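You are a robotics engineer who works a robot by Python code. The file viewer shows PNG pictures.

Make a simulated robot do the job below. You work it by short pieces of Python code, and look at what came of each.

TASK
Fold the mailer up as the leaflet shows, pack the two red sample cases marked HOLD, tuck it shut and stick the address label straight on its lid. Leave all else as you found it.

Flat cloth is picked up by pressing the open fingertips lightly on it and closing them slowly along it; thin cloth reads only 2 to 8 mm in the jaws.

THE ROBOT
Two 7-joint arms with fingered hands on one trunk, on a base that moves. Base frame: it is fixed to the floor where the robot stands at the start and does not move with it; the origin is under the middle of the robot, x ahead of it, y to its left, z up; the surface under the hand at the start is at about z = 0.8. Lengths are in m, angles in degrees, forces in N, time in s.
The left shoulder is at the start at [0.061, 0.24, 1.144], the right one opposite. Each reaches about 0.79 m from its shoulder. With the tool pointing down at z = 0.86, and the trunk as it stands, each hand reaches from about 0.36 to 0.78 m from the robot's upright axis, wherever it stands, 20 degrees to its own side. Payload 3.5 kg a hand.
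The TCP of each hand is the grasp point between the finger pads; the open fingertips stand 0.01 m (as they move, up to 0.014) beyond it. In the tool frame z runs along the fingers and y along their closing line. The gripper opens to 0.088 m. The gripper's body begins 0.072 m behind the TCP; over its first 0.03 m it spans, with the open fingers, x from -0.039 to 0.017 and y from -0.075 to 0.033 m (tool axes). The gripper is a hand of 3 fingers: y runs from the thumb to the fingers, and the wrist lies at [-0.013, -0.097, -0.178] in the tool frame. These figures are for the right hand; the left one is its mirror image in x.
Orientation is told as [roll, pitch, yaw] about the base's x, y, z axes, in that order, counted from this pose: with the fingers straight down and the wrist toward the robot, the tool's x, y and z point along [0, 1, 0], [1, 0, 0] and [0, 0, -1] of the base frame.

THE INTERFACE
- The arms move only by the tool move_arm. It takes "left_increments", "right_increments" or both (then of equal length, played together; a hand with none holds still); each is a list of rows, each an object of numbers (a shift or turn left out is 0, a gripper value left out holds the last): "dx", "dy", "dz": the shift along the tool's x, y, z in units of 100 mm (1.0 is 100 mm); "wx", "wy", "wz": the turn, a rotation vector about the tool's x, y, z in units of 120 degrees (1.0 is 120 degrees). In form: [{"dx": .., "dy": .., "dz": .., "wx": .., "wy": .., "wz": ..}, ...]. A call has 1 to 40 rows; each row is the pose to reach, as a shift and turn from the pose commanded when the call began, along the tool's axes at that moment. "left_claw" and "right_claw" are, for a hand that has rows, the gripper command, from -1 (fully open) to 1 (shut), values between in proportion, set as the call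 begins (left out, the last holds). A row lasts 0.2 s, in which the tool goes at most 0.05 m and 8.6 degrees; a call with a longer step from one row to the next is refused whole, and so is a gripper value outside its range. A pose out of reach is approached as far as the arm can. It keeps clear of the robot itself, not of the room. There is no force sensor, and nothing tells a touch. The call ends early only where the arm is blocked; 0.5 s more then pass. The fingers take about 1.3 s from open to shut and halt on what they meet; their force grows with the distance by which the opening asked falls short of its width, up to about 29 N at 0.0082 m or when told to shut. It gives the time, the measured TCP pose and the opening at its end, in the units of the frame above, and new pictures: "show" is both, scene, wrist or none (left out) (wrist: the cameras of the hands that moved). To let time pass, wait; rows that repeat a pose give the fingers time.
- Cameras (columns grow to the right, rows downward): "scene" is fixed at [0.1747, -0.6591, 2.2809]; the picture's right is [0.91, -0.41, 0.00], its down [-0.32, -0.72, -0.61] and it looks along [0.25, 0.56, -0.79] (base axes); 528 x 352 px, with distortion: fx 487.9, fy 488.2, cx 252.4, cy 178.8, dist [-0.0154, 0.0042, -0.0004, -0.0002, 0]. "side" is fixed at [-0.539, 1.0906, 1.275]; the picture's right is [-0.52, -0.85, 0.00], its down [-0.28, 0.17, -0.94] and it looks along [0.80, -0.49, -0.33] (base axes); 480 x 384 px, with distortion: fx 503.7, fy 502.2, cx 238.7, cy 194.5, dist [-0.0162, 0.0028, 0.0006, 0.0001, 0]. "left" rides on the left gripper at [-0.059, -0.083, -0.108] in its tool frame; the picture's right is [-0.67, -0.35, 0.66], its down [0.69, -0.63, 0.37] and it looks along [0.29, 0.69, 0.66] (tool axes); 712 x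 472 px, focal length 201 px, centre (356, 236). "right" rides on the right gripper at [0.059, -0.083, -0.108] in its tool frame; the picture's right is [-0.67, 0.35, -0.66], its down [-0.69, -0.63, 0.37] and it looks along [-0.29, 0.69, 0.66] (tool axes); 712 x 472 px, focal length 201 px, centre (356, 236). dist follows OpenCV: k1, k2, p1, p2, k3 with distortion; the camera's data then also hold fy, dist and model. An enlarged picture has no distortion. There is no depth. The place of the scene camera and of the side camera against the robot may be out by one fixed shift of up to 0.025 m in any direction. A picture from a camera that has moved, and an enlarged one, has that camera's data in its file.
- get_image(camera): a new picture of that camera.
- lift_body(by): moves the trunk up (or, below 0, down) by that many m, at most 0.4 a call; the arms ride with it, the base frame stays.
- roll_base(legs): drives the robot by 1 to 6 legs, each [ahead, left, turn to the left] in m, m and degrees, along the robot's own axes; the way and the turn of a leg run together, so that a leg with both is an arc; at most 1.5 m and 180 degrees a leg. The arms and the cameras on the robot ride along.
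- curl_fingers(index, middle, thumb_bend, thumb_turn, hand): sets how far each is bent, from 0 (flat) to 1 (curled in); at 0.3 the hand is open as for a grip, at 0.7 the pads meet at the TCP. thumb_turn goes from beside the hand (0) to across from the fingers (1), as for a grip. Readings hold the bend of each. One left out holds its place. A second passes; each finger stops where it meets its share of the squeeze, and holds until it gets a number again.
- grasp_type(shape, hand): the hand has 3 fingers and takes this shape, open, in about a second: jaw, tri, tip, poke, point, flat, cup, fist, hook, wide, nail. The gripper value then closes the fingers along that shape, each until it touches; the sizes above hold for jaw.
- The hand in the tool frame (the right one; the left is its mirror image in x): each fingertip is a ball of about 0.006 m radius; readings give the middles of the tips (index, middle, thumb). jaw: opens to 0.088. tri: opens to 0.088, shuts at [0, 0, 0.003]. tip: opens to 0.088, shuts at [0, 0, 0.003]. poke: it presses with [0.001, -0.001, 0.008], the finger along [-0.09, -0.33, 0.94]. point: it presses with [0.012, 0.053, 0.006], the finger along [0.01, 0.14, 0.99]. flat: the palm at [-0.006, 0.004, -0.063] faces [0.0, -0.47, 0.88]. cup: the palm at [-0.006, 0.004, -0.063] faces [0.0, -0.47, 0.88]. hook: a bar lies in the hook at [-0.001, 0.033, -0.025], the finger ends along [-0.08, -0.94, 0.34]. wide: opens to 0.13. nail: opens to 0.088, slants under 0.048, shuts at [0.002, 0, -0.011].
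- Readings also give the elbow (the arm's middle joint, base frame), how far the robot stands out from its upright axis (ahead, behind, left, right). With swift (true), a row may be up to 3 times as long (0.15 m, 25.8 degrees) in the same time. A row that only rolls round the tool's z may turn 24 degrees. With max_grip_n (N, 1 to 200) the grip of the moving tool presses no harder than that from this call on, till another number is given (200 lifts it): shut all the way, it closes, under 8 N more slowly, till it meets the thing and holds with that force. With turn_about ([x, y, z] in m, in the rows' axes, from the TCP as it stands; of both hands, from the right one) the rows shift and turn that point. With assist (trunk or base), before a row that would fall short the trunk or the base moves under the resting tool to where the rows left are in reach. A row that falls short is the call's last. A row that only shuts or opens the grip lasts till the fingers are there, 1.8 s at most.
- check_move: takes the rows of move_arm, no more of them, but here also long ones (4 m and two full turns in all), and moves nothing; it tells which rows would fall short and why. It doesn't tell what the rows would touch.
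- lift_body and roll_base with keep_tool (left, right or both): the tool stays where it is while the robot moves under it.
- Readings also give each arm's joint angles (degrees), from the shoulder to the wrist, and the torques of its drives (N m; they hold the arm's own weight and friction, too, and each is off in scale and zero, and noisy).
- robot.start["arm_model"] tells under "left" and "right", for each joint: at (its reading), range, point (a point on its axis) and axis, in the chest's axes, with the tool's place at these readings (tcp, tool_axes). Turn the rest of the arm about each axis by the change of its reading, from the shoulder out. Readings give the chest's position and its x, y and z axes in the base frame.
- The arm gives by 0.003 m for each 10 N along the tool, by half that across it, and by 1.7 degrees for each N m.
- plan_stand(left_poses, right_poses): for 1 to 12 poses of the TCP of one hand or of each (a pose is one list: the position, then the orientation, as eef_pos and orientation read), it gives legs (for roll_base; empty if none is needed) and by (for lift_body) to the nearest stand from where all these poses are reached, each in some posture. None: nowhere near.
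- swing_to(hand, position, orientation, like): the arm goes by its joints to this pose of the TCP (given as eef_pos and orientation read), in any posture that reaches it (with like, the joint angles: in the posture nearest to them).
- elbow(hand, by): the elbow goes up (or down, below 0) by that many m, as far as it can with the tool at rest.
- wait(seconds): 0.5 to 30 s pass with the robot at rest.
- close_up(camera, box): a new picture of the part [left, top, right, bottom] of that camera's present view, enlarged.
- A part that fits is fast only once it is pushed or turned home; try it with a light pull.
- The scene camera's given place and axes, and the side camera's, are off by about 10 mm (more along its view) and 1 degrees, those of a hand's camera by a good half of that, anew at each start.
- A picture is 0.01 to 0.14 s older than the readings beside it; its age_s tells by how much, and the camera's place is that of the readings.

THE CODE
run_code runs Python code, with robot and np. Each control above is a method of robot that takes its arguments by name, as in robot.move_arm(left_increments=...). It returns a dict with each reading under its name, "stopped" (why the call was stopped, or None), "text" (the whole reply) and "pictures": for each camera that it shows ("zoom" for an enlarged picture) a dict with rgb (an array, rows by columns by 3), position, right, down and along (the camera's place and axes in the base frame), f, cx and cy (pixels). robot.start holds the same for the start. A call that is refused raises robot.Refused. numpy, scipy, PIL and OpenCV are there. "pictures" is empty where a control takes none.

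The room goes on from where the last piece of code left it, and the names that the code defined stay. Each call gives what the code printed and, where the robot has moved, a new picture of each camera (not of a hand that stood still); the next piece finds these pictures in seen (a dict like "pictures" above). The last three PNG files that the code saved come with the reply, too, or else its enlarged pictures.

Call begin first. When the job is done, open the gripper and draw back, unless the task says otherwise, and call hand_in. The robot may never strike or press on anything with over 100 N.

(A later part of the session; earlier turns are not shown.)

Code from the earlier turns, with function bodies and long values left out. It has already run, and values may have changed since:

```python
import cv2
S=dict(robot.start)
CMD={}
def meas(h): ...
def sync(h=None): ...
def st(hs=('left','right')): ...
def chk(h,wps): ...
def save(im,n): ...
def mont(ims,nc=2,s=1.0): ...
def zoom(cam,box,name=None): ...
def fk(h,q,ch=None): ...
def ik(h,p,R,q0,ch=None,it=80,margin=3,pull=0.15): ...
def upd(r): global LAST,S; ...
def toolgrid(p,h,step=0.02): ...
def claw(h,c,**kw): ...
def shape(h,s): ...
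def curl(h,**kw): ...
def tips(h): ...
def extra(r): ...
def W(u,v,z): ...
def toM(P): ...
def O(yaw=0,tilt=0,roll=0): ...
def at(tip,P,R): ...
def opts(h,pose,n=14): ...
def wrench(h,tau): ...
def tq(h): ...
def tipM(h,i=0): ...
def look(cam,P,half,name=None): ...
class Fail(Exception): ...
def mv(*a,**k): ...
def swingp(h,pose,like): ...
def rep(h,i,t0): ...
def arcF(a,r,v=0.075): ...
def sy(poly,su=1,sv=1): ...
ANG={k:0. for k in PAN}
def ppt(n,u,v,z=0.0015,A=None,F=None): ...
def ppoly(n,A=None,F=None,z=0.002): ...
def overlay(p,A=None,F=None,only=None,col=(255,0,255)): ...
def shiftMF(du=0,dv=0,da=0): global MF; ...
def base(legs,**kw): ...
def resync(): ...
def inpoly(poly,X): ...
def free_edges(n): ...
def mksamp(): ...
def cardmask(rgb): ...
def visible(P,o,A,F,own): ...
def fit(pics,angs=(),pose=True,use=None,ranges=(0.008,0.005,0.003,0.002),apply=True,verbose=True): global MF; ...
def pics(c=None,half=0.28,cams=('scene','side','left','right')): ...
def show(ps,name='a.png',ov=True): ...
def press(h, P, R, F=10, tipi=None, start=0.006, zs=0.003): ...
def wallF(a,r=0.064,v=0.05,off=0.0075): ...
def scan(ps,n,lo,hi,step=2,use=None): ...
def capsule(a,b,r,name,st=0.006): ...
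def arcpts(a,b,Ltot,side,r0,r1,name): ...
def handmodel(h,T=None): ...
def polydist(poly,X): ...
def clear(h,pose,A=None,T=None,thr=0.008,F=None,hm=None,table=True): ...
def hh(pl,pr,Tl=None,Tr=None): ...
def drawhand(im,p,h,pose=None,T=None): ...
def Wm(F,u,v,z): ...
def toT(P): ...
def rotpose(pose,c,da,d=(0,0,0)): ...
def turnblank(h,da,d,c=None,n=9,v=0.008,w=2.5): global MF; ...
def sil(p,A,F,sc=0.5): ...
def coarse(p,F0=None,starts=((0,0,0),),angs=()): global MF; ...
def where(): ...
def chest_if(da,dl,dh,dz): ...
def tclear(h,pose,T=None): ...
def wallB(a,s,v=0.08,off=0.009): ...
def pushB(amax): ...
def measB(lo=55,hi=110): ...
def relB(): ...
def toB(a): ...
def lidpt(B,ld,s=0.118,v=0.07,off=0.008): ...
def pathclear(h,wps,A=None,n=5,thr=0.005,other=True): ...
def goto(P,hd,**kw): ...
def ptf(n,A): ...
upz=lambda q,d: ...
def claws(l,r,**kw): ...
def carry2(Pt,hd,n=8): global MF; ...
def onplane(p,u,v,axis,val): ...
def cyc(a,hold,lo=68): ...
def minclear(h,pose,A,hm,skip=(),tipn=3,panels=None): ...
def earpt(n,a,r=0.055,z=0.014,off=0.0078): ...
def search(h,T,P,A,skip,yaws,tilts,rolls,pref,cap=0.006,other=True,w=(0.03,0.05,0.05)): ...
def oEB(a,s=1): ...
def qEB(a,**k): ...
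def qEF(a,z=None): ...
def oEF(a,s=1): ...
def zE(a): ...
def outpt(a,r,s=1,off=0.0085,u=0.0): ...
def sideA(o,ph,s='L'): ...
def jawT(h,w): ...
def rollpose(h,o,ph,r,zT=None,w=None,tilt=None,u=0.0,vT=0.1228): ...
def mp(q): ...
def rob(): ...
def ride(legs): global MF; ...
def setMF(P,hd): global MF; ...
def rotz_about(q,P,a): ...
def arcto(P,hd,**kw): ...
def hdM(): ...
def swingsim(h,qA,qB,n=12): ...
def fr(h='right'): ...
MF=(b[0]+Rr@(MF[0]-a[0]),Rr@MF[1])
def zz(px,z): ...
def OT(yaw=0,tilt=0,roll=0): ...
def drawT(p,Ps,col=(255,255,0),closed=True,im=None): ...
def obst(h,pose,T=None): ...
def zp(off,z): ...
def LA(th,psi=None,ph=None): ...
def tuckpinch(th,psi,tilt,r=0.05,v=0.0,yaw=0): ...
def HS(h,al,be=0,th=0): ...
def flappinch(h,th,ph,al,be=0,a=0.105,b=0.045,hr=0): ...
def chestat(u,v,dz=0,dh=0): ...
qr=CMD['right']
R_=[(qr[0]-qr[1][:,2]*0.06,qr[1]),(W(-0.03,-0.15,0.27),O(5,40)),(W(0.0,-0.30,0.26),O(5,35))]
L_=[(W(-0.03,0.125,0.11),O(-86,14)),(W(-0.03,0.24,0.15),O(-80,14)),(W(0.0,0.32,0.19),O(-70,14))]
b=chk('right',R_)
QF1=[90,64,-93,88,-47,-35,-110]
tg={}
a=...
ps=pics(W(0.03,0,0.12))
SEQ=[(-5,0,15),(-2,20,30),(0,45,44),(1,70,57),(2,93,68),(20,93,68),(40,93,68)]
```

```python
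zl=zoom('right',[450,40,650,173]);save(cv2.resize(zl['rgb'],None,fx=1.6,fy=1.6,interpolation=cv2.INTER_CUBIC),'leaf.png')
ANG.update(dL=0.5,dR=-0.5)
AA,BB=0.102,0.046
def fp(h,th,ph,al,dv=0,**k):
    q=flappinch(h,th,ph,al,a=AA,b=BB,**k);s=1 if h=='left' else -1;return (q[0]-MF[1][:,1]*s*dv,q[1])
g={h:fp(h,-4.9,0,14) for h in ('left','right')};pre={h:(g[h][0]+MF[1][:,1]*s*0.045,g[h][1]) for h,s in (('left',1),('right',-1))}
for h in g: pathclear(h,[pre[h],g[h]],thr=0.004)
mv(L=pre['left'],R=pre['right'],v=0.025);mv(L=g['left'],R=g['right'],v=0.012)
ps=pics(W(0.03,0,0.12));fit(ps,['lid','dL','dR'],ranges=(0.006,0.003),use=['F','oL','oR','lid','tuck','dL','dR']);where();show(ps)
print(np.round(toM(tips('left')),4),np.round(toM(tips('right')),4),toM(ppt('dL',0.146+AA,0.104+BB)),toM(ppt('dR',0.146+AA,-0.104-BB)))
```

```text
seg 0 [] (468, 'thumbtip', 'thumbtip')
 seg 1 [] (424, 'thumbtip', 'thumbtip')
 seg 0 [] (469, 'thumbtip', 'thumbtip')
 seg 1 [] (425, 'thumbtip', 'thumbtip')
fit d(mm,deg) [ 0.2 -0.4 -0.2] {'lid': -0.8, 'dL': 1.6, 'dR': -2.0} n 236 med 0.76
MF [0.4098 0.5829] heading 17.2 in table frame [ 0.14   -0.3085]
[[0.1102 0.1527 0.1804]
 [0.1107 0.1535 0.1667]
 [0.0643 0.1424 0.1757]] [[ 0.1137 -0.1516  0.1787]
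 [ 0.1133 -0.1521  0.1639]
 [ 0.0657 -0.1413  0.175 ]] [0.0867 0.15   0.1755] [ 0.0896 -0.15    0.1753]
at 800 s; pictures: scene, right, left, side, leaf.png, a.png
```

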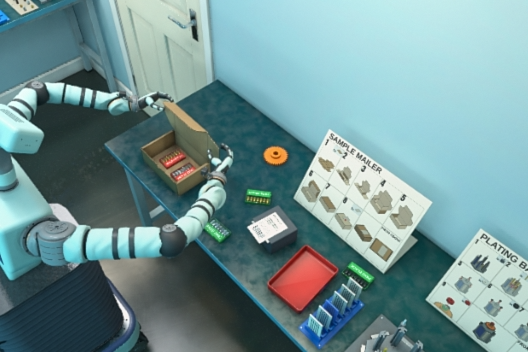

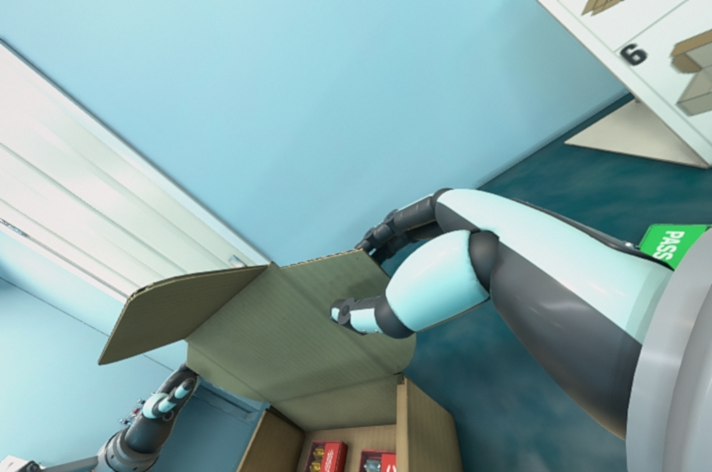

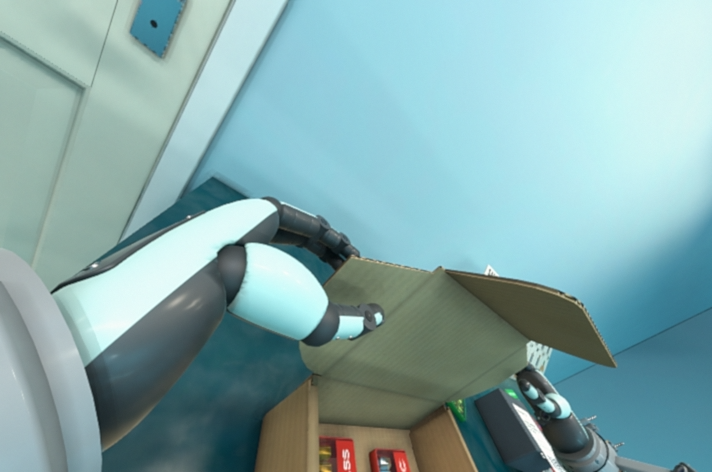

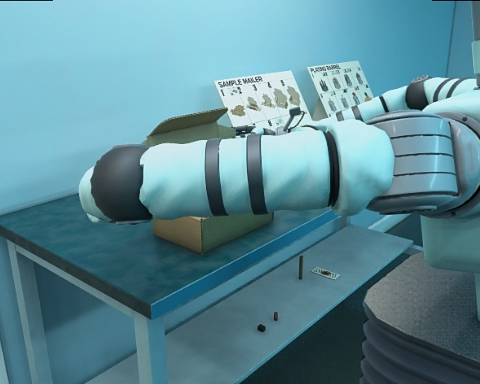

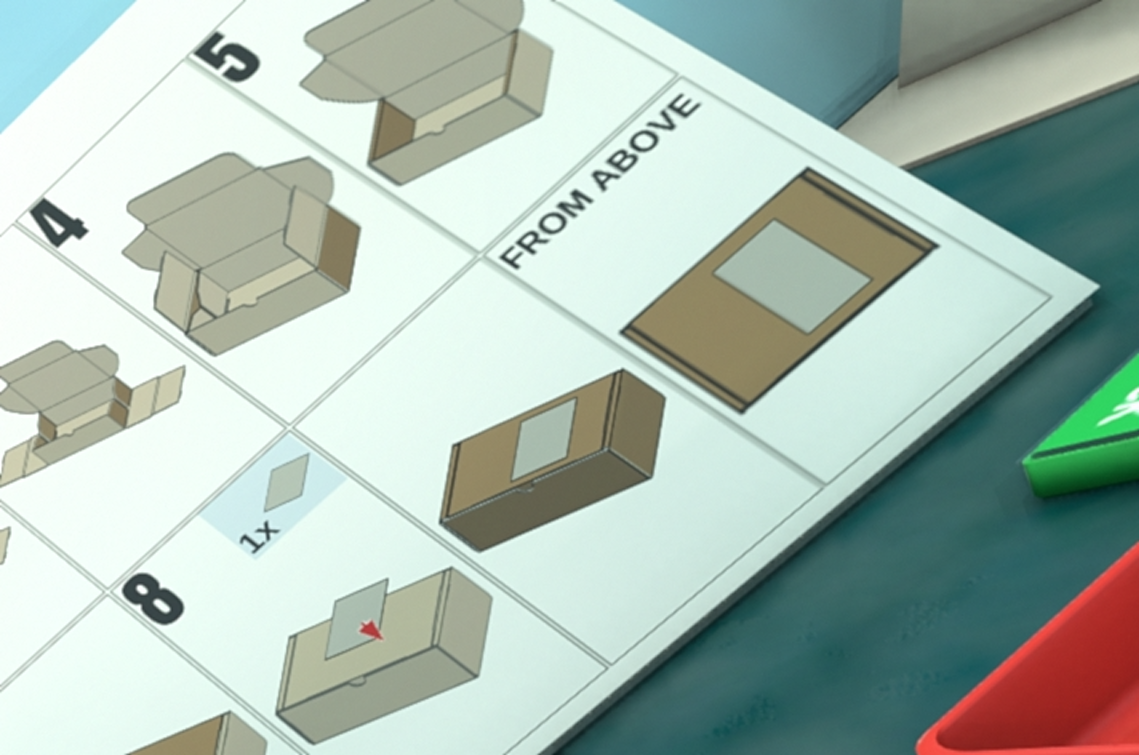

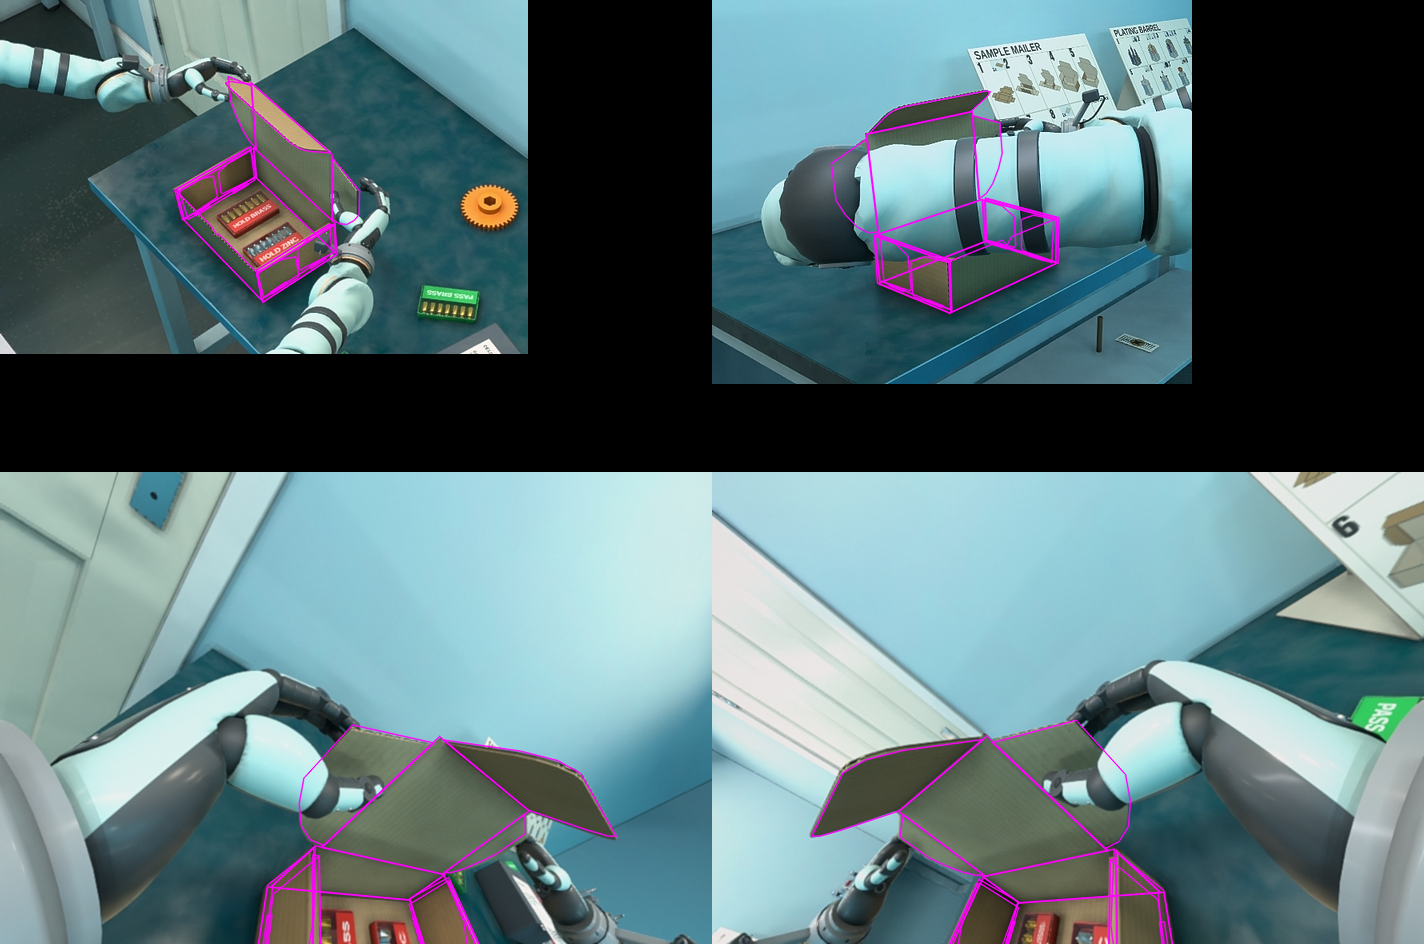

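```python
upd(robot.move_arm(left_increments=[dict(dx=0.0)],right_increments=[dict(dx=0.0)],left_claw=1.0,right_claw=1.0,max_grip_n=22));upd(robot.wait(seconds=0.6))
t0l,t0r=tq('left'),tq('right')
def fb():
    for h,t in (('left',t0l),('right',t0r)): print(h,'w',S[h+'_grip_width'],'pinch',np.round(toM(tips(h))[:2].mean(0)/2+toM(tips(h))[2]/2,4),'err',np.round((meas(h)[0]-CMD[h][0])@MF[1]*1000,1),'F',np.round(wrench(h,tq(h)-t)@MF[1],1))
fb()
def both(seq,v=0.005,w=3,**k): mv(L=[fp('left',*x,**k) for x in seq],R=[fp('right',*x,**k) for x in seq],v=v,w=w)
both([(-2,10,24,0.0005),(-2,25,36,0.0015),(-2,45,48,0.002)]);fb()
ANG.update(LA(-2,None,43))
ps=pics(W(0.03,0,0.12));fit(ps,['lid','dL','dR'],ranges=(0.012,0.006,0.003),use=['F','oL','oR','lid','tuck','dL','dR']);where();show(ps)
```

```text
left w 0.0002 pinch [0.0848 0.1483 0.1756] err [-0.3 -1.4  0.1] F [0. 0. 0.]
right w 0.0002 pinch [ 0.0875 -0.1467  0.1739] err [ 0.2  2.  -0.6] F [0. 0. 0.]
left w 0.0002 pinch [0.048  0.1355 0.176 ] err [-1.2  2.5 -1. ] F [-4.  -6.5  0.3]
right w 0.0002 pinch [ 0.0502 -0.1351  0.1754] err [ 0.3 -1.8 -1. ] F [-3.3  7.8 -2.2]
fit d(mm,deg) [-0.3 -2.1  0. ] {'lid': 2.9, 'dL': 47.7, 'dR': 47.8} n 188 med 0.84
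MF [0.4102 0.5808] heading 17.2 in table frame [ 0.1397 -0.3106]
at 806 s; pictures: scene, right, left, side, a.png
```

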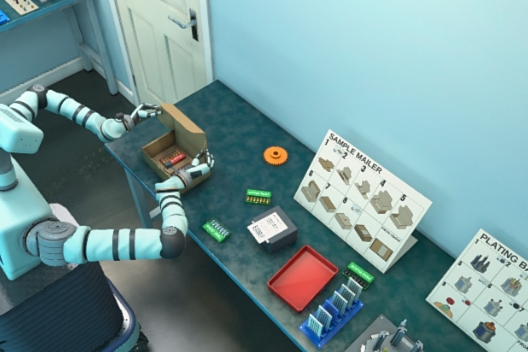

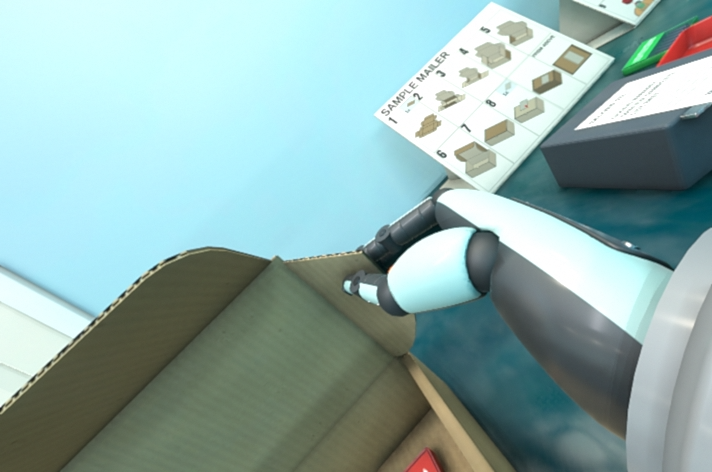

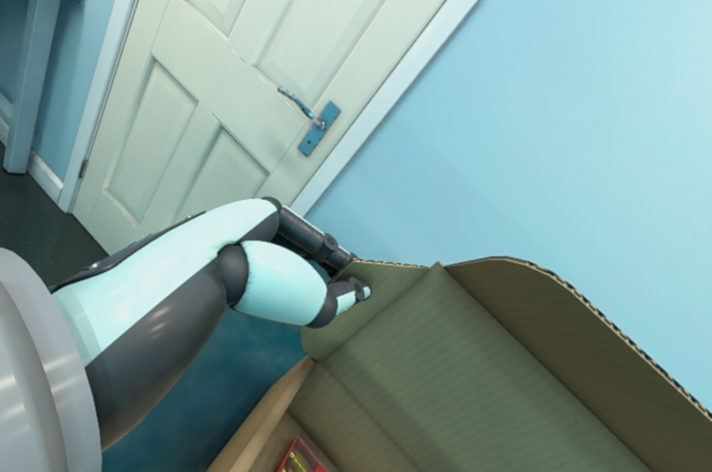

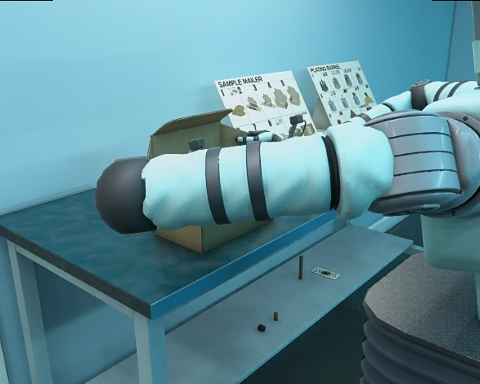

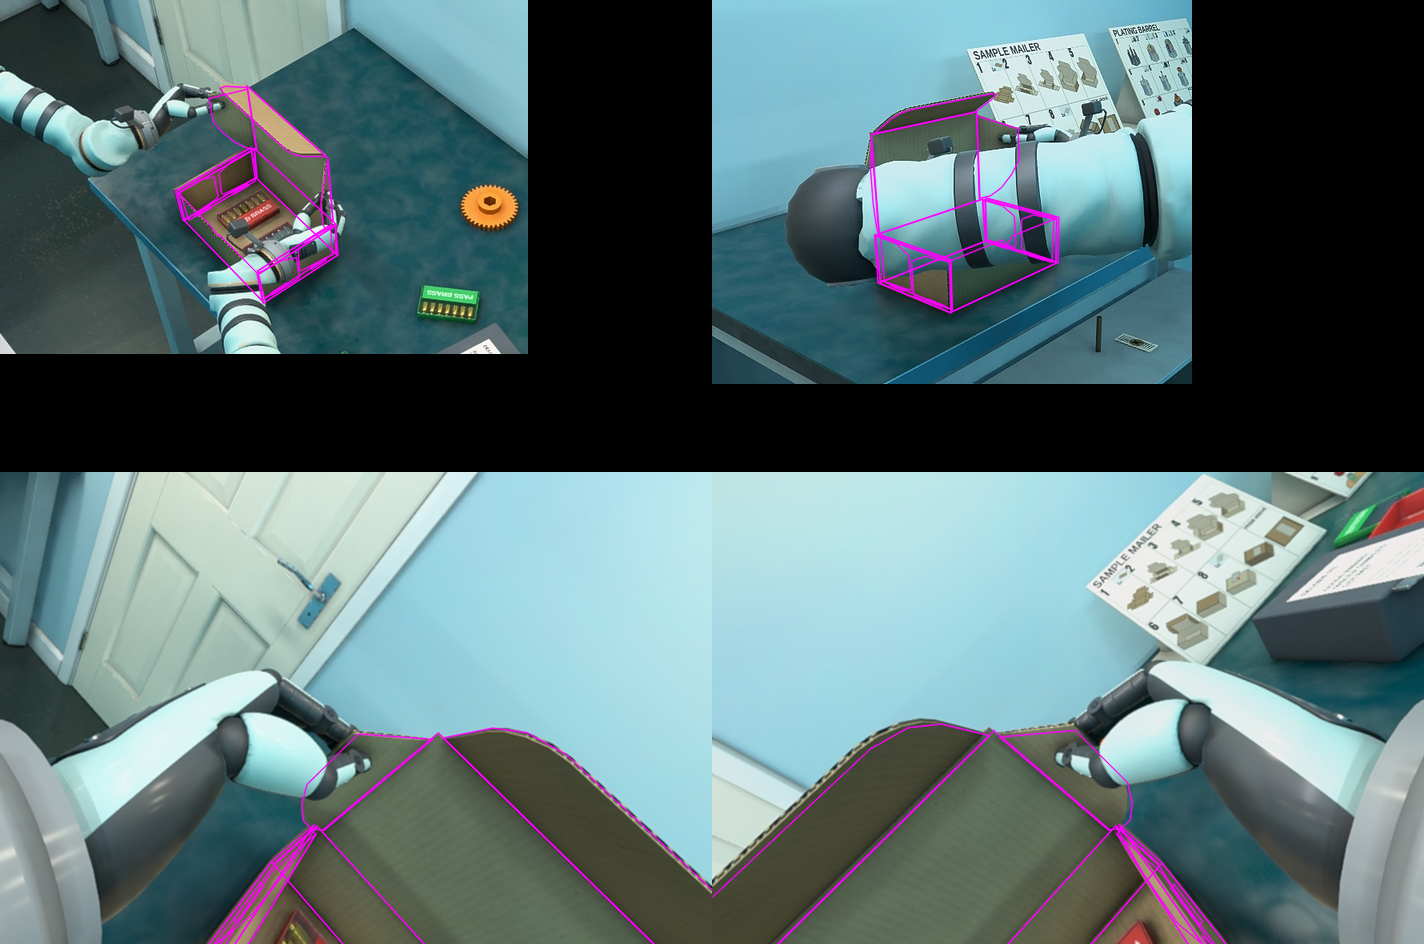

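```python
setMF([0.4099,0.5825],17.2)
both([(-1,70,58,0.002),(2,93,68,0.002),(10,93,69,0.002)]);fb()
ANG.update(LA(10,None,92))
ps=pics(W(0.03,0,0.12));fit(ps,['lid','dL','dR'],ranges=(0.008,0.005,0.003),pose=False,use=['lid','tuck','dL','dR'])
zl_=look('left',W(0.05,0.106,0.085),0.05);zr_=look('right',W(0.05,-0.106,0.085),0.05)
save(mont([overlay(ps[0]),ps[0]['rgb'],zl_['rgb'],zr_['rgb']],2),'a.png')
```

```text
left w 0.0002 pinch [0.017  0.1016 0.1679] err [0.1 2.6 1.7] F [-10.6 -12.9  -2.5]
right w 0.0002 pinch [ 0.0171 -0.1031  0.1668] err [ 0.6 -3.5  2.2] F [-10.8  15.8  -8. ]
fit d(mm,deg) [0. 0. 0.] {'lid': 12.3, 'dL': 93.8, 'dR': 84.5} n 127 med 0.83
at 810 s; pictures: scene, right, left, side, a.png
```

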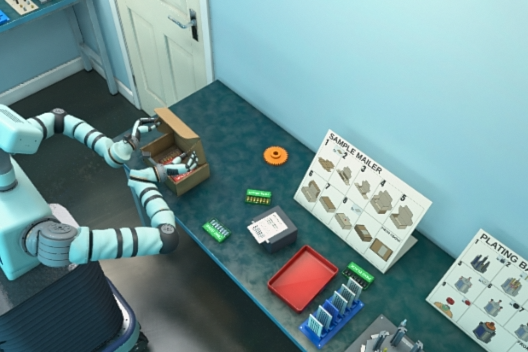

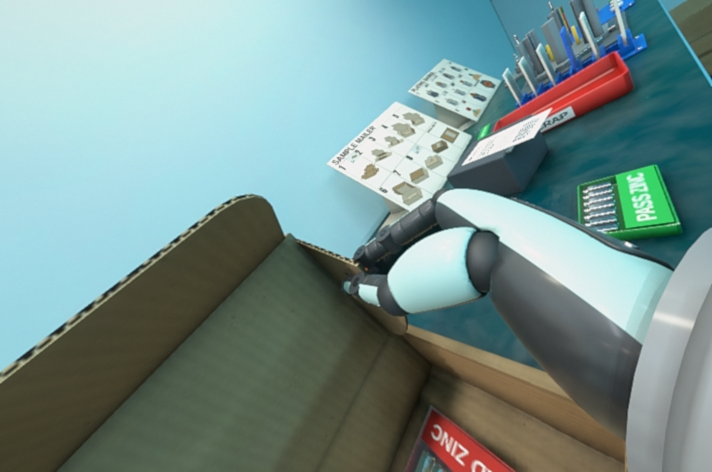

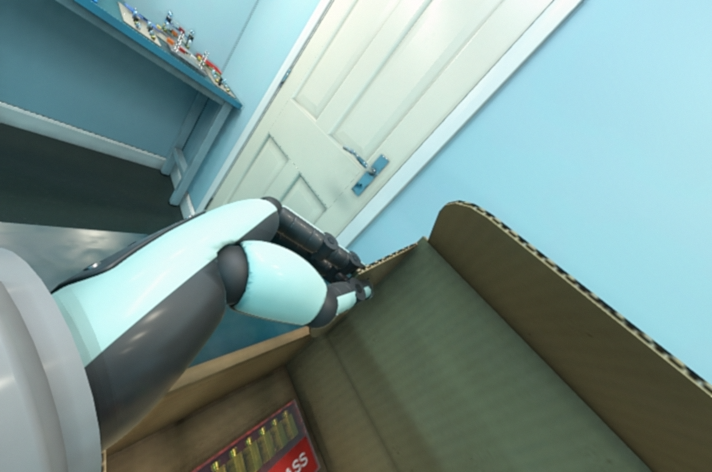

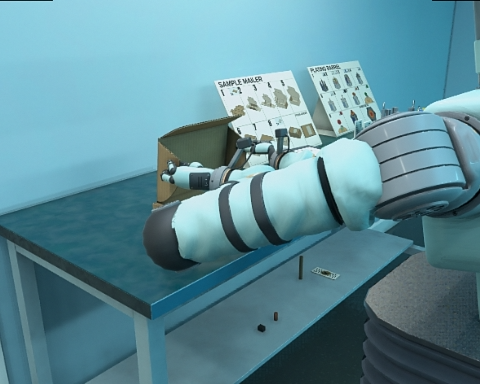

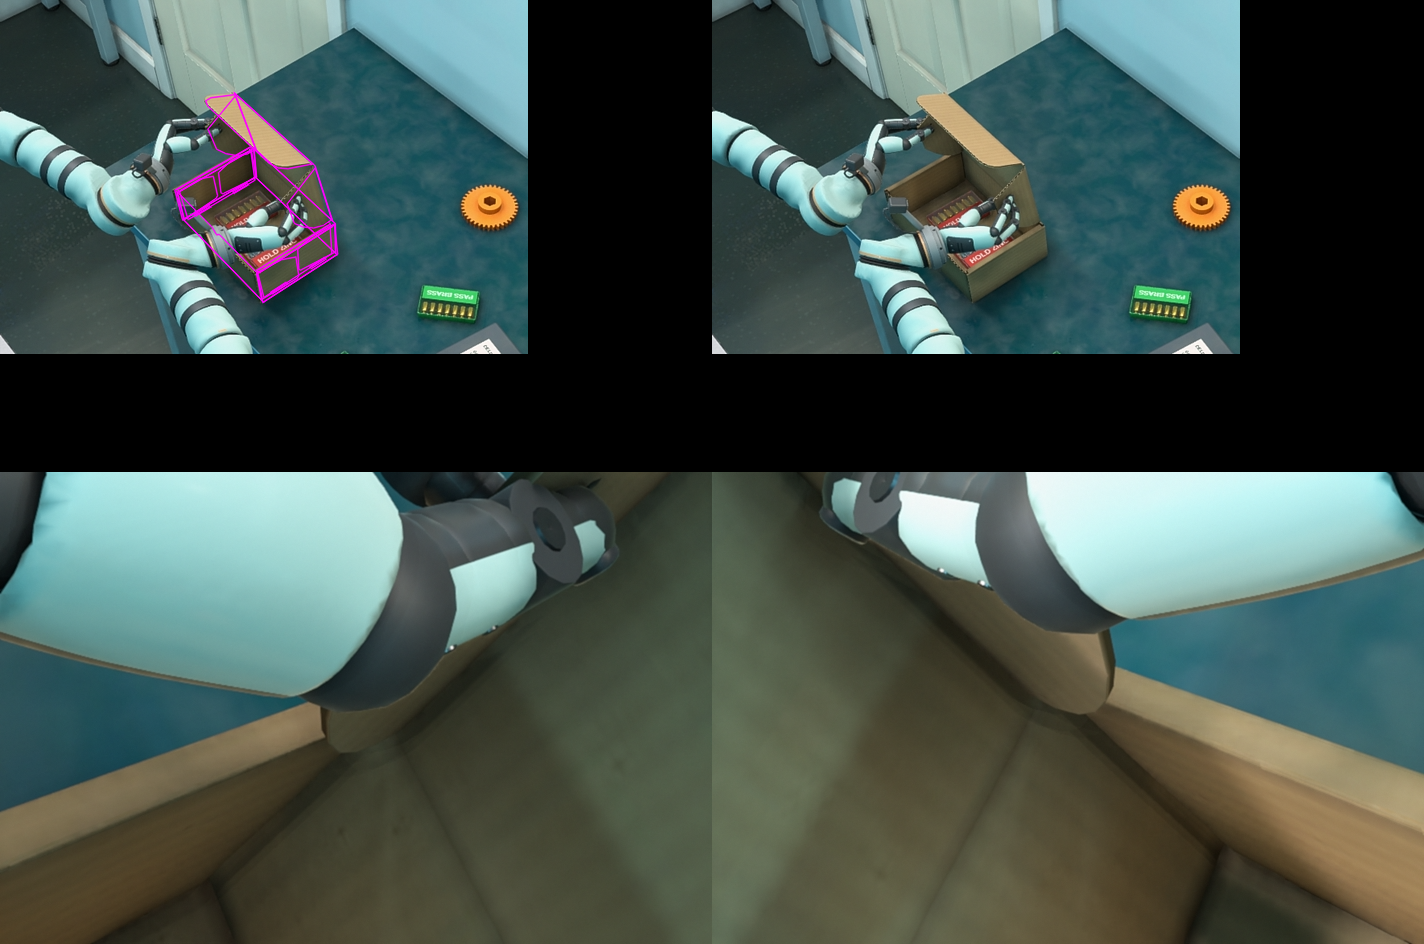

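```python
both([(14,93,69,0.0035),(21,93,70,0.0035),(28,93,70,0.0035)],v=0.004);fb()
ANG.update(LA(28,None,93))
ps=pics(W(0.03,0,0.10),half=0.2);fit(ps,['lid','dL','dR','tuck'],ranges=(0.008,0.005,0.003),use=['F','oL','oR','sL','sR','lid','tuck','dL','dR']);where()
zl_=look('left',W(0.04,0.106,0.08),0.06);zr_=look('right',W(0.04,-0.106,0.08),0.06)
save(mont([overlay(ps[0]),ps[0]['rgb'],zl_['rgb'],zr_['rgb']],2),'a.png')
```

```text
left w 0.0002 pinch [-0.0113  0.0998  0.1435] err [-2.7  2.1  1.4] F [-12.7 -10.5  -5.1]
right w 0.0002 pinch [-0.0093 -0.1025  0.1445] err [-0.8 -4.3  1.7] F [-15.6  13.6  -5.3]
fit d(mm,deg) [-3.6  1.9 -0.1] {'lid': 30.3, 'dL': 98.7, 'dR': 85.8, 'tuck': 52.0} n 232 med 0.54
MF [0.406  0.5832] heading 17.1 in table frame [ 0.1364 -0.307 ]
at 812 s; pictures: scene, right, left, side, a.png
```

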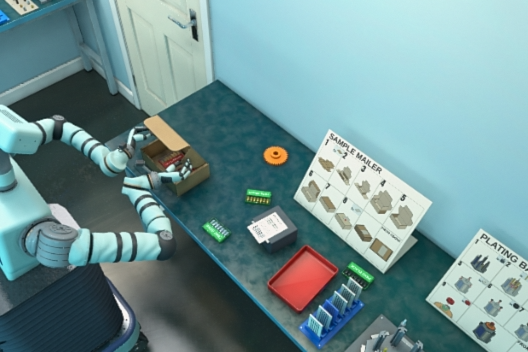

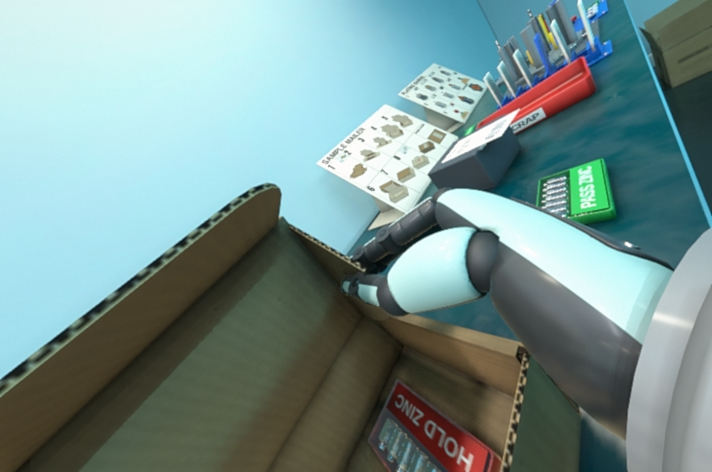

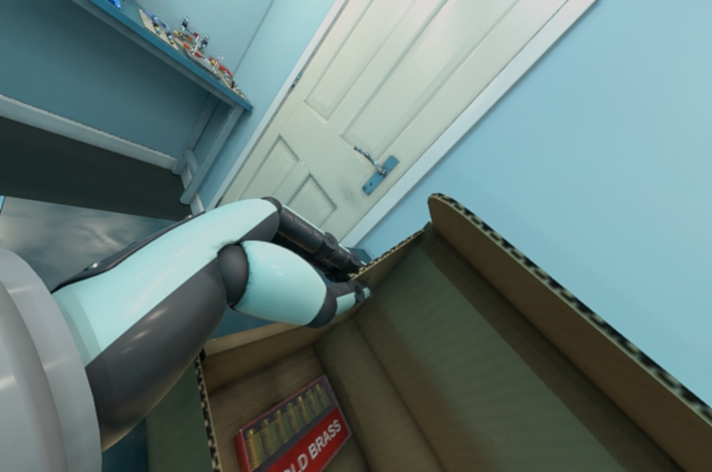

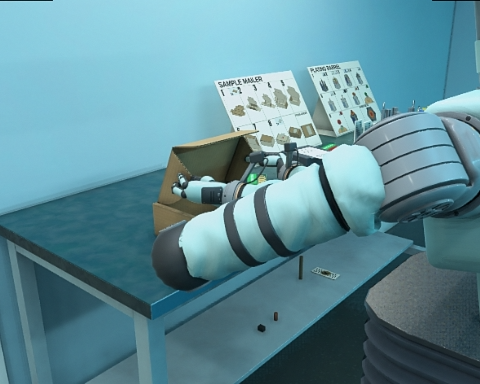

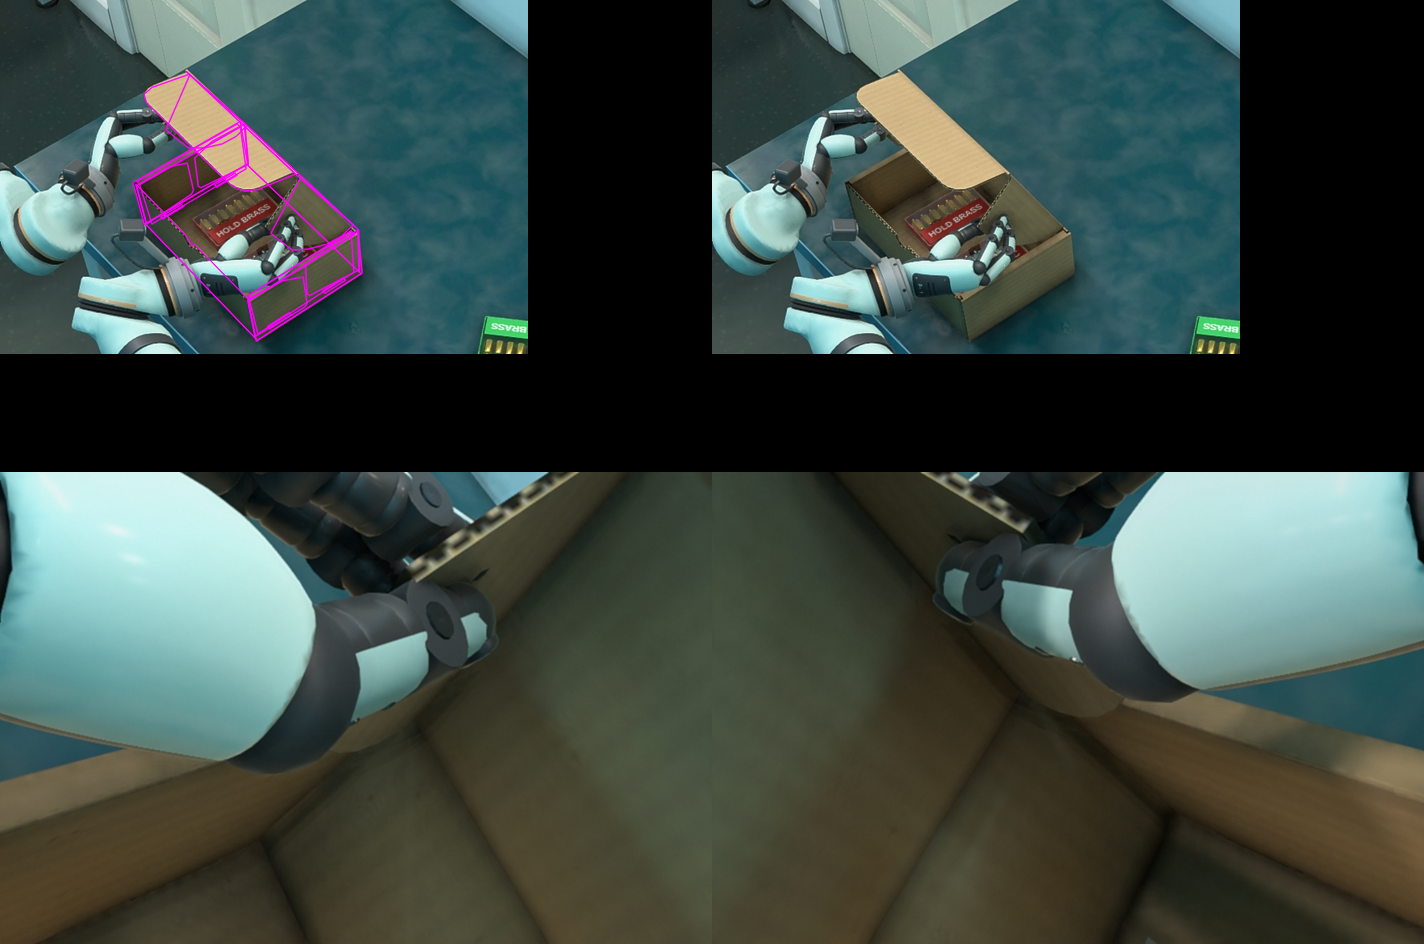

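```python
ANG['tuck']=56
def both2(seq,dl,dr,v=0.004,w=3,go=True):
    L=[fp('left',*x,dv=dl) for x in seq];R=[fp('right',*x,dv=dr) for x in seq]
    for x,l,r in zip(seq,L,R): print(x,[c for c in clear('left',l,LA(x[0],None,93),thr=0.012) if 'dL' not in c],[c for c in clear('right',r,LA(x[0],None,93),thr=0.012) if 'dR' not in c],hh(l,r))
    if go: mv(L=L,R=R,v=v,w=w)
both2([(29,93,70),(36,93,70),(42,93,70),(46,93,70),(50,93,70)],0.002,0.0045,go=False)
print(np.round(toM(CMD['left'][0]),4),np.round(toM(CMD['right'][0]),4),mp(fp('left',29,93,70,dv=0.002)),mp(fp('right',29,93,70,dv=0.0045)))
```

```text
(29, 93, 70) [] [] (59, 'cam', 'cam')
(36, 93, 70) [] [] (59, 'cam', 'cam')
(42, 93, 70) [] [] (59, 'cam', 'cam')
(46, 93, 70) [] [] (59, 'cam', 'cam')
(50, 93, 70) ['middle-oL 10', 'middle-sL 11', 'middletip-sL 12', 'middle-iL 11'] [] (59, 'cam', 'cam')
[-0.008   0.0974  0.1423] [-0.0075 -0.1011  0.1423] [-0.0125  0.1008  0.1408] [-0.0125 -0.0983  0.1408]
at 812 s; pictures: none, as the robot has not moved
```

```python
both2([(29,93,70),(36,93,70),(42,93,70),(46,93,70)],0.002,0.0045);fb()
ANG.update(LA(45,None,93))
ps=pics(W(0.02,0,0.08),half=0.2);fit(ps,['lid','dL','dR','tuck'],ranges=(0.008,0.005,0.003),use=['F','oL','oR','sL','sR','lid','tuck','dL','dR']);where()
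save(mont([overlay(ps[0]),ps[1]['rgb'],overlay(ps[2]),overlay(ps[3])],2),'a.png')
```

```text
(29, 93, 70) [] [] (59, 'cam', 'cam')
(36, 93, 70) [] [] (59, 'cam', 'cam')
(42, 93, 70) [] [] (59, 'cam', 'cam')
(46, 93, 70) [] [] (59, 'cam', 'cam')
left w 0.0002 pinch [-0.0295  0.1016  0.1126] err [-3.3  2.4  2.1] F [-14.  -10.   -3.8]
right w 0.0002 pinch [-0.0273 -0.1003  0.1125] err [-1.6 -3.4  0.8] F [-15.   14.8  -6.1]
fit d(mm,deg) [-0.7  1.1  0.1] {'lid': 49.7, 'dL': 97.7, 'dR': 86.6, 'tuck': 48.0} n 218 med 0.61
MF [0.4049 0.5841] heading 17.1 in table frame [ 0.1357 -0.3059]
at 815 s; pictures: scene, right, left, side, a.png
```

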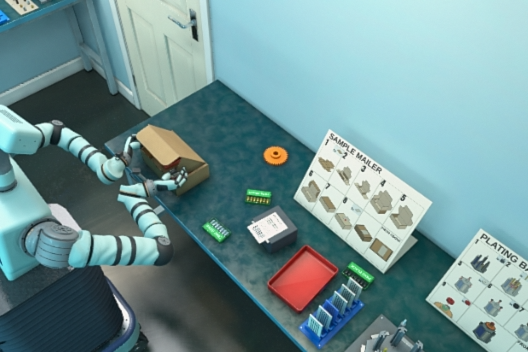

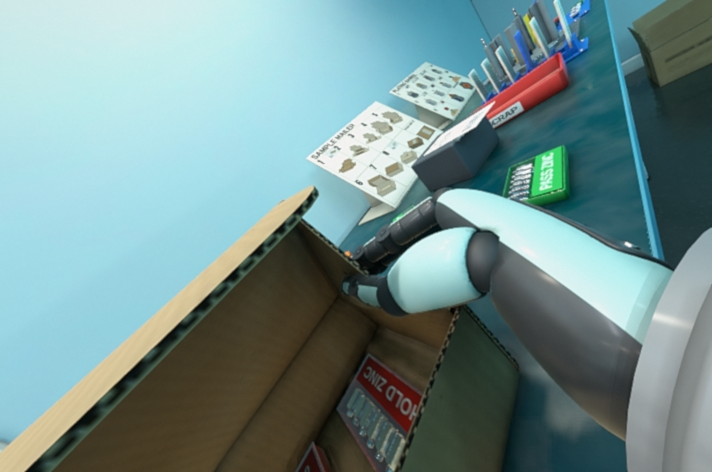

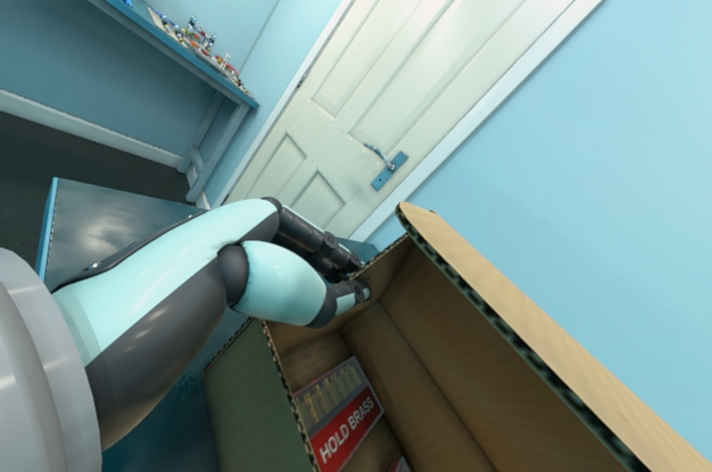

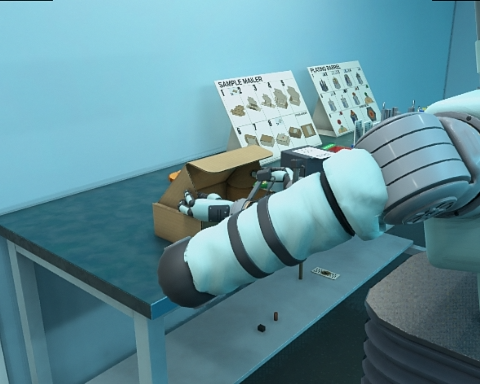

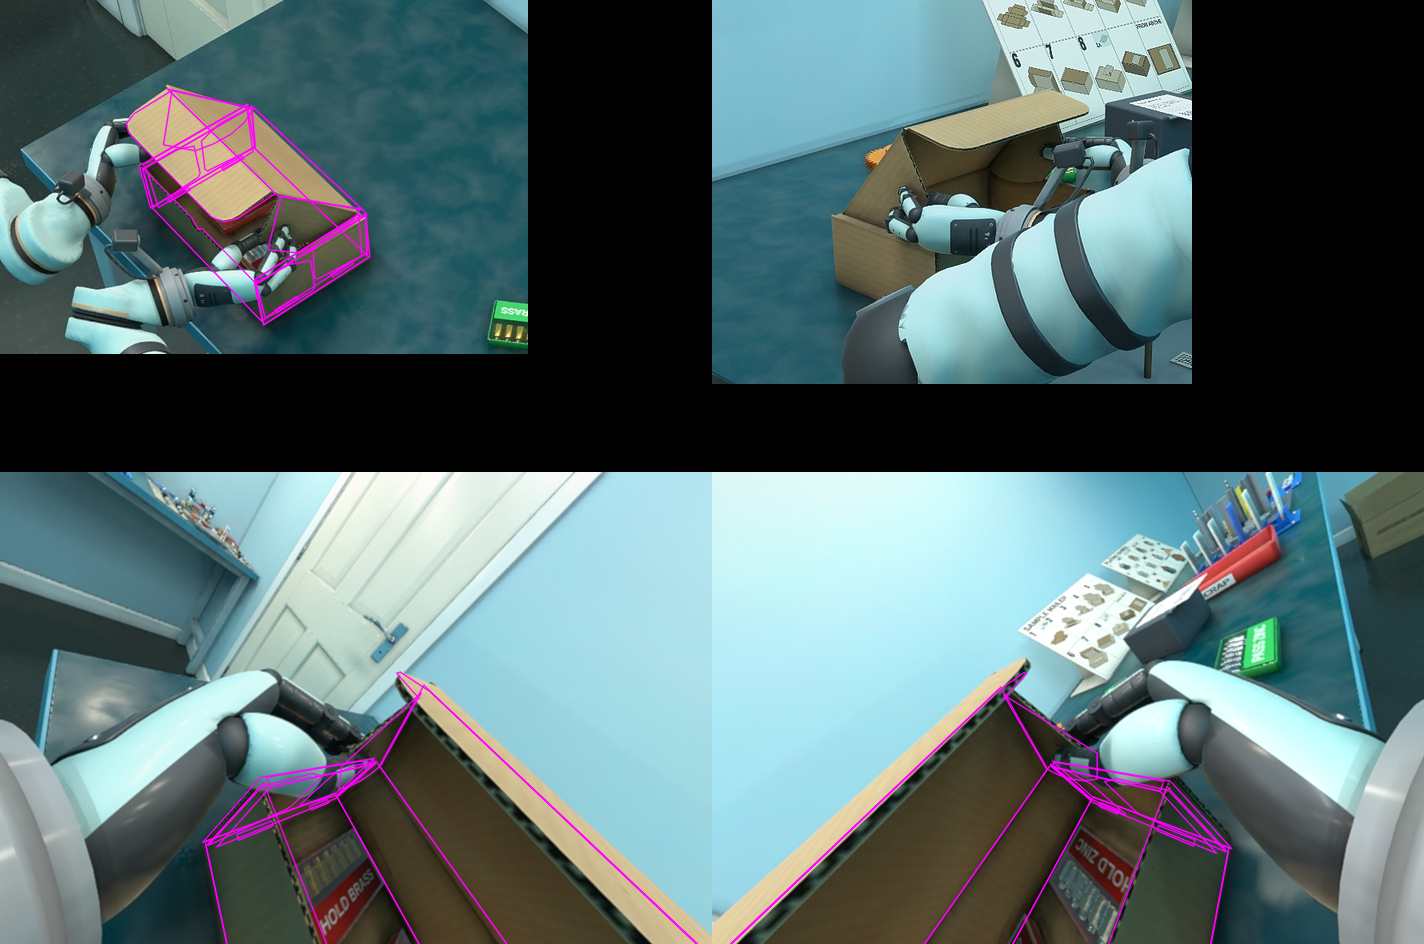

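```python
ANG.update(LA(45,56,88))
d=MF[1][:,1]
mv(L=(CMD['left'][0]+d*0.007,CMD['left'][1]),R=(CMD['right'][0]-d*0.006,CMD['right'][1]),v=0.002);fb()
Tcl=np.array([[0.004,0.003,0.002],[-0.009,0.003,0.002],[0,-0.004,0.001]])
def onpanel(h,n,x,v,A,R,T,pen=0.0):
    # hand pose with its nearest fingertip on the outer face of panel n, TCP above flat coordinate (x,v)
    Rp,tp=ptf(n,A);nrm=-(MF[1]@Rp[:,2]);P=ppt(n,x,v,0.0,A=A);c=T.mean(0)
    d=((T-c)@R.T@nrm).min();return at(c,P+nrm*(0.006-d-pen),R)
pl=meas('left')
for yaw in (45,60,75,90):
  for tilt in (0,12):
    for roll in (0,12):
        R=O(yaw,tilt,roll);A=LA(45,56,88);q=onpanel('right','lid',0.146+0.052,-0.005,A,R,Tcl)
        a,e,m,_=ik('right',q[0],q[1],[95,40,-50,60,90,-90,40],pull=0.03)
        print(yaw,tilt,roll,[c for c in clear('right',q,A,T=Tcl,thr=0.02) if 'tip' not in c],hh(pl,q,None,Tcl),np.round(a),round(e,3))
```

```text
left w 0.0002 pinch [-0.0265  0.1045  0.1124] err [-0.7  0.8  1.5] F [-13.1  -5.8  -2.7]
right w 0.0002 pinch [-0.0266 -0.1047  0.1114] err [-1.5 -2.  -0.3] F [-13.6   7.7  -2.9]
45 0 0 ['index-lid 5', 'middle-lid 12', 'thumb-lid 1'] (104, 'cam', 'cam') [ 87.  27. -49.  60.  90. -76.  22.] 0.0
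45 0 12 ['index-lid 5', 'middle-lid 10', 'thumb-lid 2'] (112, 'thumbtip', 'index') [ 86.  25. -44.  51. 101. -78.  16.] 0.0
45 12 0 ['index-lid 6', 'middle-lid 13', 'thumb-lid 0'] (96, 'cam', 'cam') [ 79.  32. -47.  73.  81. -63.  22.] 0.0
45 12 12 ['index-lid 7', 'middle-lid 12', 'thumb-lid 1'] (112, 'thumbtip', 'index') [ 78.  30. -42.  64.  95. -65.  13.] 0.0
60 0 0 ['index-lid 3', 'middle-lid 11', 'thumb-lid 2'] (106, 'thumbtip', 'index') [ 87.  24. -45.  52. 100. -80.  -0.] 0.0
60 0 12 ['index-lid 3', 'middle-lid 10', 'thumb-lid 3'] (108, 'thumbtip', 'index') [ 91.  17. -35.  32. 107. -88.  -6.] 0.0
60 12 0 ['index-lid 4', 'middle-lid 12', 'thumb-lid 1'] (107, 'thumbtip', 'index') [ 80.  29. -42.  63.  98. -67.  -4.] 0.0
60 12 12 ['index-lid 5', 'middle-lid 11', 'thumb-lid 1'] (110, 'thumbtip', 'index') [ 81.  23. -32.  48. 108. -78. -10.] 0.0
75 0 0 ['index-lid 2', 'middle-lid 11', 'thumb-lid 4'] (101, 'thumbtip', 'index') [ 91.  18. -37.  36. 107. -89. -21.] 0.0
75 0 12 ['index-lid 2', 'middle-lid 10', 'thumb-lid 5'] (104, 'thumbtip', 'index') [100.  10. -26.   6. 109. -98. -29.] 0.017
75 12 0 ['cam-lid 18', 'index-lid 3', 'middle-lid 12', 'thumb-lid 3', 'cam-tuck 17'] (104, 'thumbtip', 'index') [ 82.  22. -32.  47. 109. -82. -25.] 0.0
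75 12 12 ['index-lid 3', 'middle-lid 10', 'thumb-lid 3'] (107, 'thumbtip', 'index') [ 94.  14. -22.  15. 114. -94. -34.] 0.004
90 0 0 ['index-lid 1', 'middle-lid 11', 'thumb-lid 6'] (97, 'thumbtip', 'index') [  95.   12.  -23.   20.  104. -101.  -39.] 0.011
90 0 12 ['index-lid 1', 'middle-lid 9', 'thumb-lid 7'] (100, 'thumbtip', 'index') [ 101.   10.  -19.    5.  106. -108.  -37.] 0.041
90 12 0 ['cam-lid 18', 'index-lid 2', 'middle-lid 11', 'thumb-lid 5'] (102, 'thumbtip', 'index') [ 98.  12. -21.   7. 114. -97. -53.] 0.004
90 12 12 ['index-lid 2', 'middle-lid 10', 'thumb-lid 5'] (105, 'thumbtip', 'index') [  97.   12.  -21.    8.  121. -107.  -41.] 0.036
at 816 s; pictures: scene, right, left, side
```

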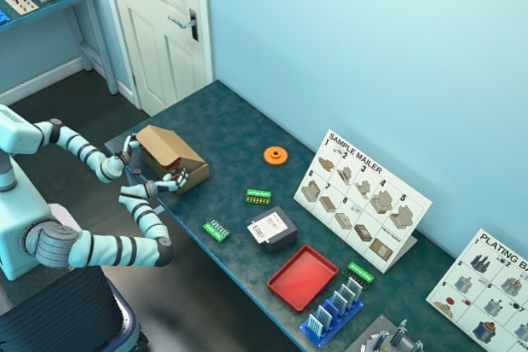

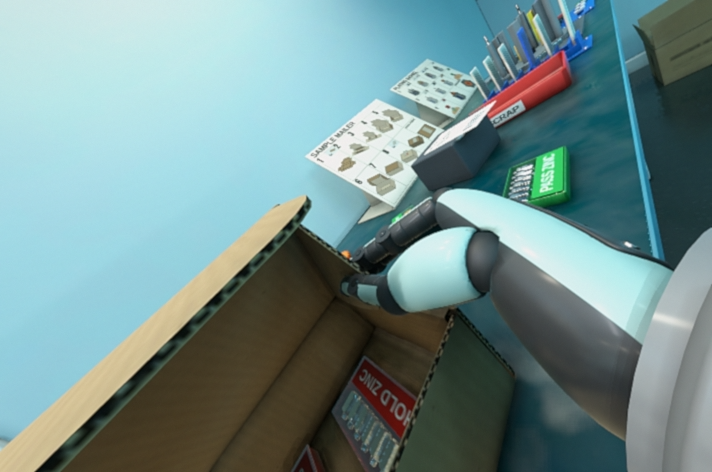

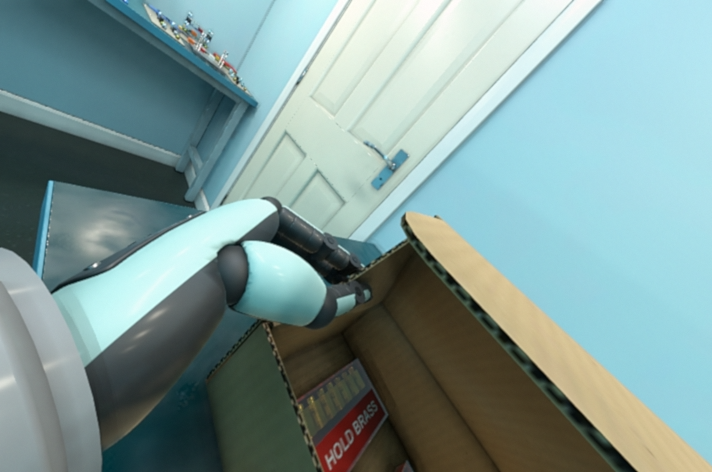

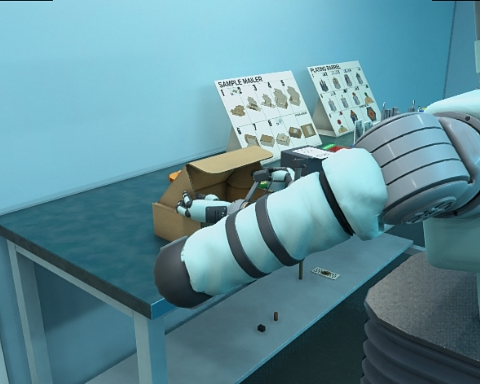

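```python
print(claw('right',1-0.024/0.044));upd(robot.wait(seconds=0.5));print(S['right_grip_width'],S['right_fingertips']);fb()
assert S['right_grip_width']>0.015
sync('right');q=CMD['right'];M_=MF[1]
R_=[(q[0]+M_@[-0.05,0,0.003],q[1]),(q[0]+M_@[-0.055,-0.10,0.01],HS('right',60)),(W(-0.03,-0.32,0.21),HS('right',40))]
chk('right',R_);pathclear('right',R_,thr=0.004)
mv(R=R_[:1],v=0.012);mv(R=R_[1:],v=0.03)
ps=pics(W(0.02,0,0.08),half=0.2);fit(ps[:2]+ps[3:],['lid','tuck'],ranges=(0.008,0.005,0.003),use=['F','oL','oR','lid','tuck','dR']);where();show(ps)
qs=(W(0.0,-0.28,0.25),O(55,5));a,e,m,_=ik('right',qs[0],qs[1],[87,40,-45,80,100,-80,10],pull=0.03);print(np.round(a),e,m);swingsim('right',S['right_joint angles'],a)
```

```text
0.0258
0.0258 [[0.0056, 0.0179, 0.0031], [-0.0088, 0.0185, 0.003], [-0.0005, -0.0189, 0.0023]]
left w 0.0002 pinch [-0.0267  0.1038  0.1124] err [-1.   0.6  1.5] F [-14.3  -4.8  -3. ]
right w 0.0258 pinch [-0.0258 -0.103   0.1098] err [-0.6  1.1 -0.8] F [-13.4   2.8  -0.7]
every row is in reach
right fingertips at the last pose, as now bent (base frame): [[0.489, 0.265, 1.015], [0.489, 0.265, 1.001], [0.455, 0.278, 1.01]]
 seg 0 [] (71, 'cam', 'cam')
 seg 1 [] (105, 'cam', 'cam')
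 seg 2 [] (235, 'cam', 'cam')
fit d(mm,deg) [ 1.7 -1.9 -1. ] {'lid': 51.4, 'tuck': 46.1} n 156 med 0.47
MF [0.4071 0.5828] heading 16.1 in table frame [ 0.1374 -0.3078]
[ 77.  65. -30.  75. 128. -97.   1.] 6.16080904722793e-08 35.92170316812323
[([-0.03, -0.32, 0.21], 120), ([0.01, -0.35, 0.25], 120), ([0.03, -0.38, 0.28], 120), ([0.05, -0.42, 0.29], 120), ([0.06, -0.44, 0.29], 120), ([0.07, -0.46, 0.28], 120), ([0.07, -0.46, 0.26], 120), ([0.06, -0.45, 0.24], 120), ([0.05, -0.42, 0.22], 120), ([0.04, -0.38, 0.22], 120), ([0.02, -0.33, 0.23], 120), ([-0.0, -0.28, 0.25], 120)]
at 823 s; pictures: scene, right, side, a.png
```

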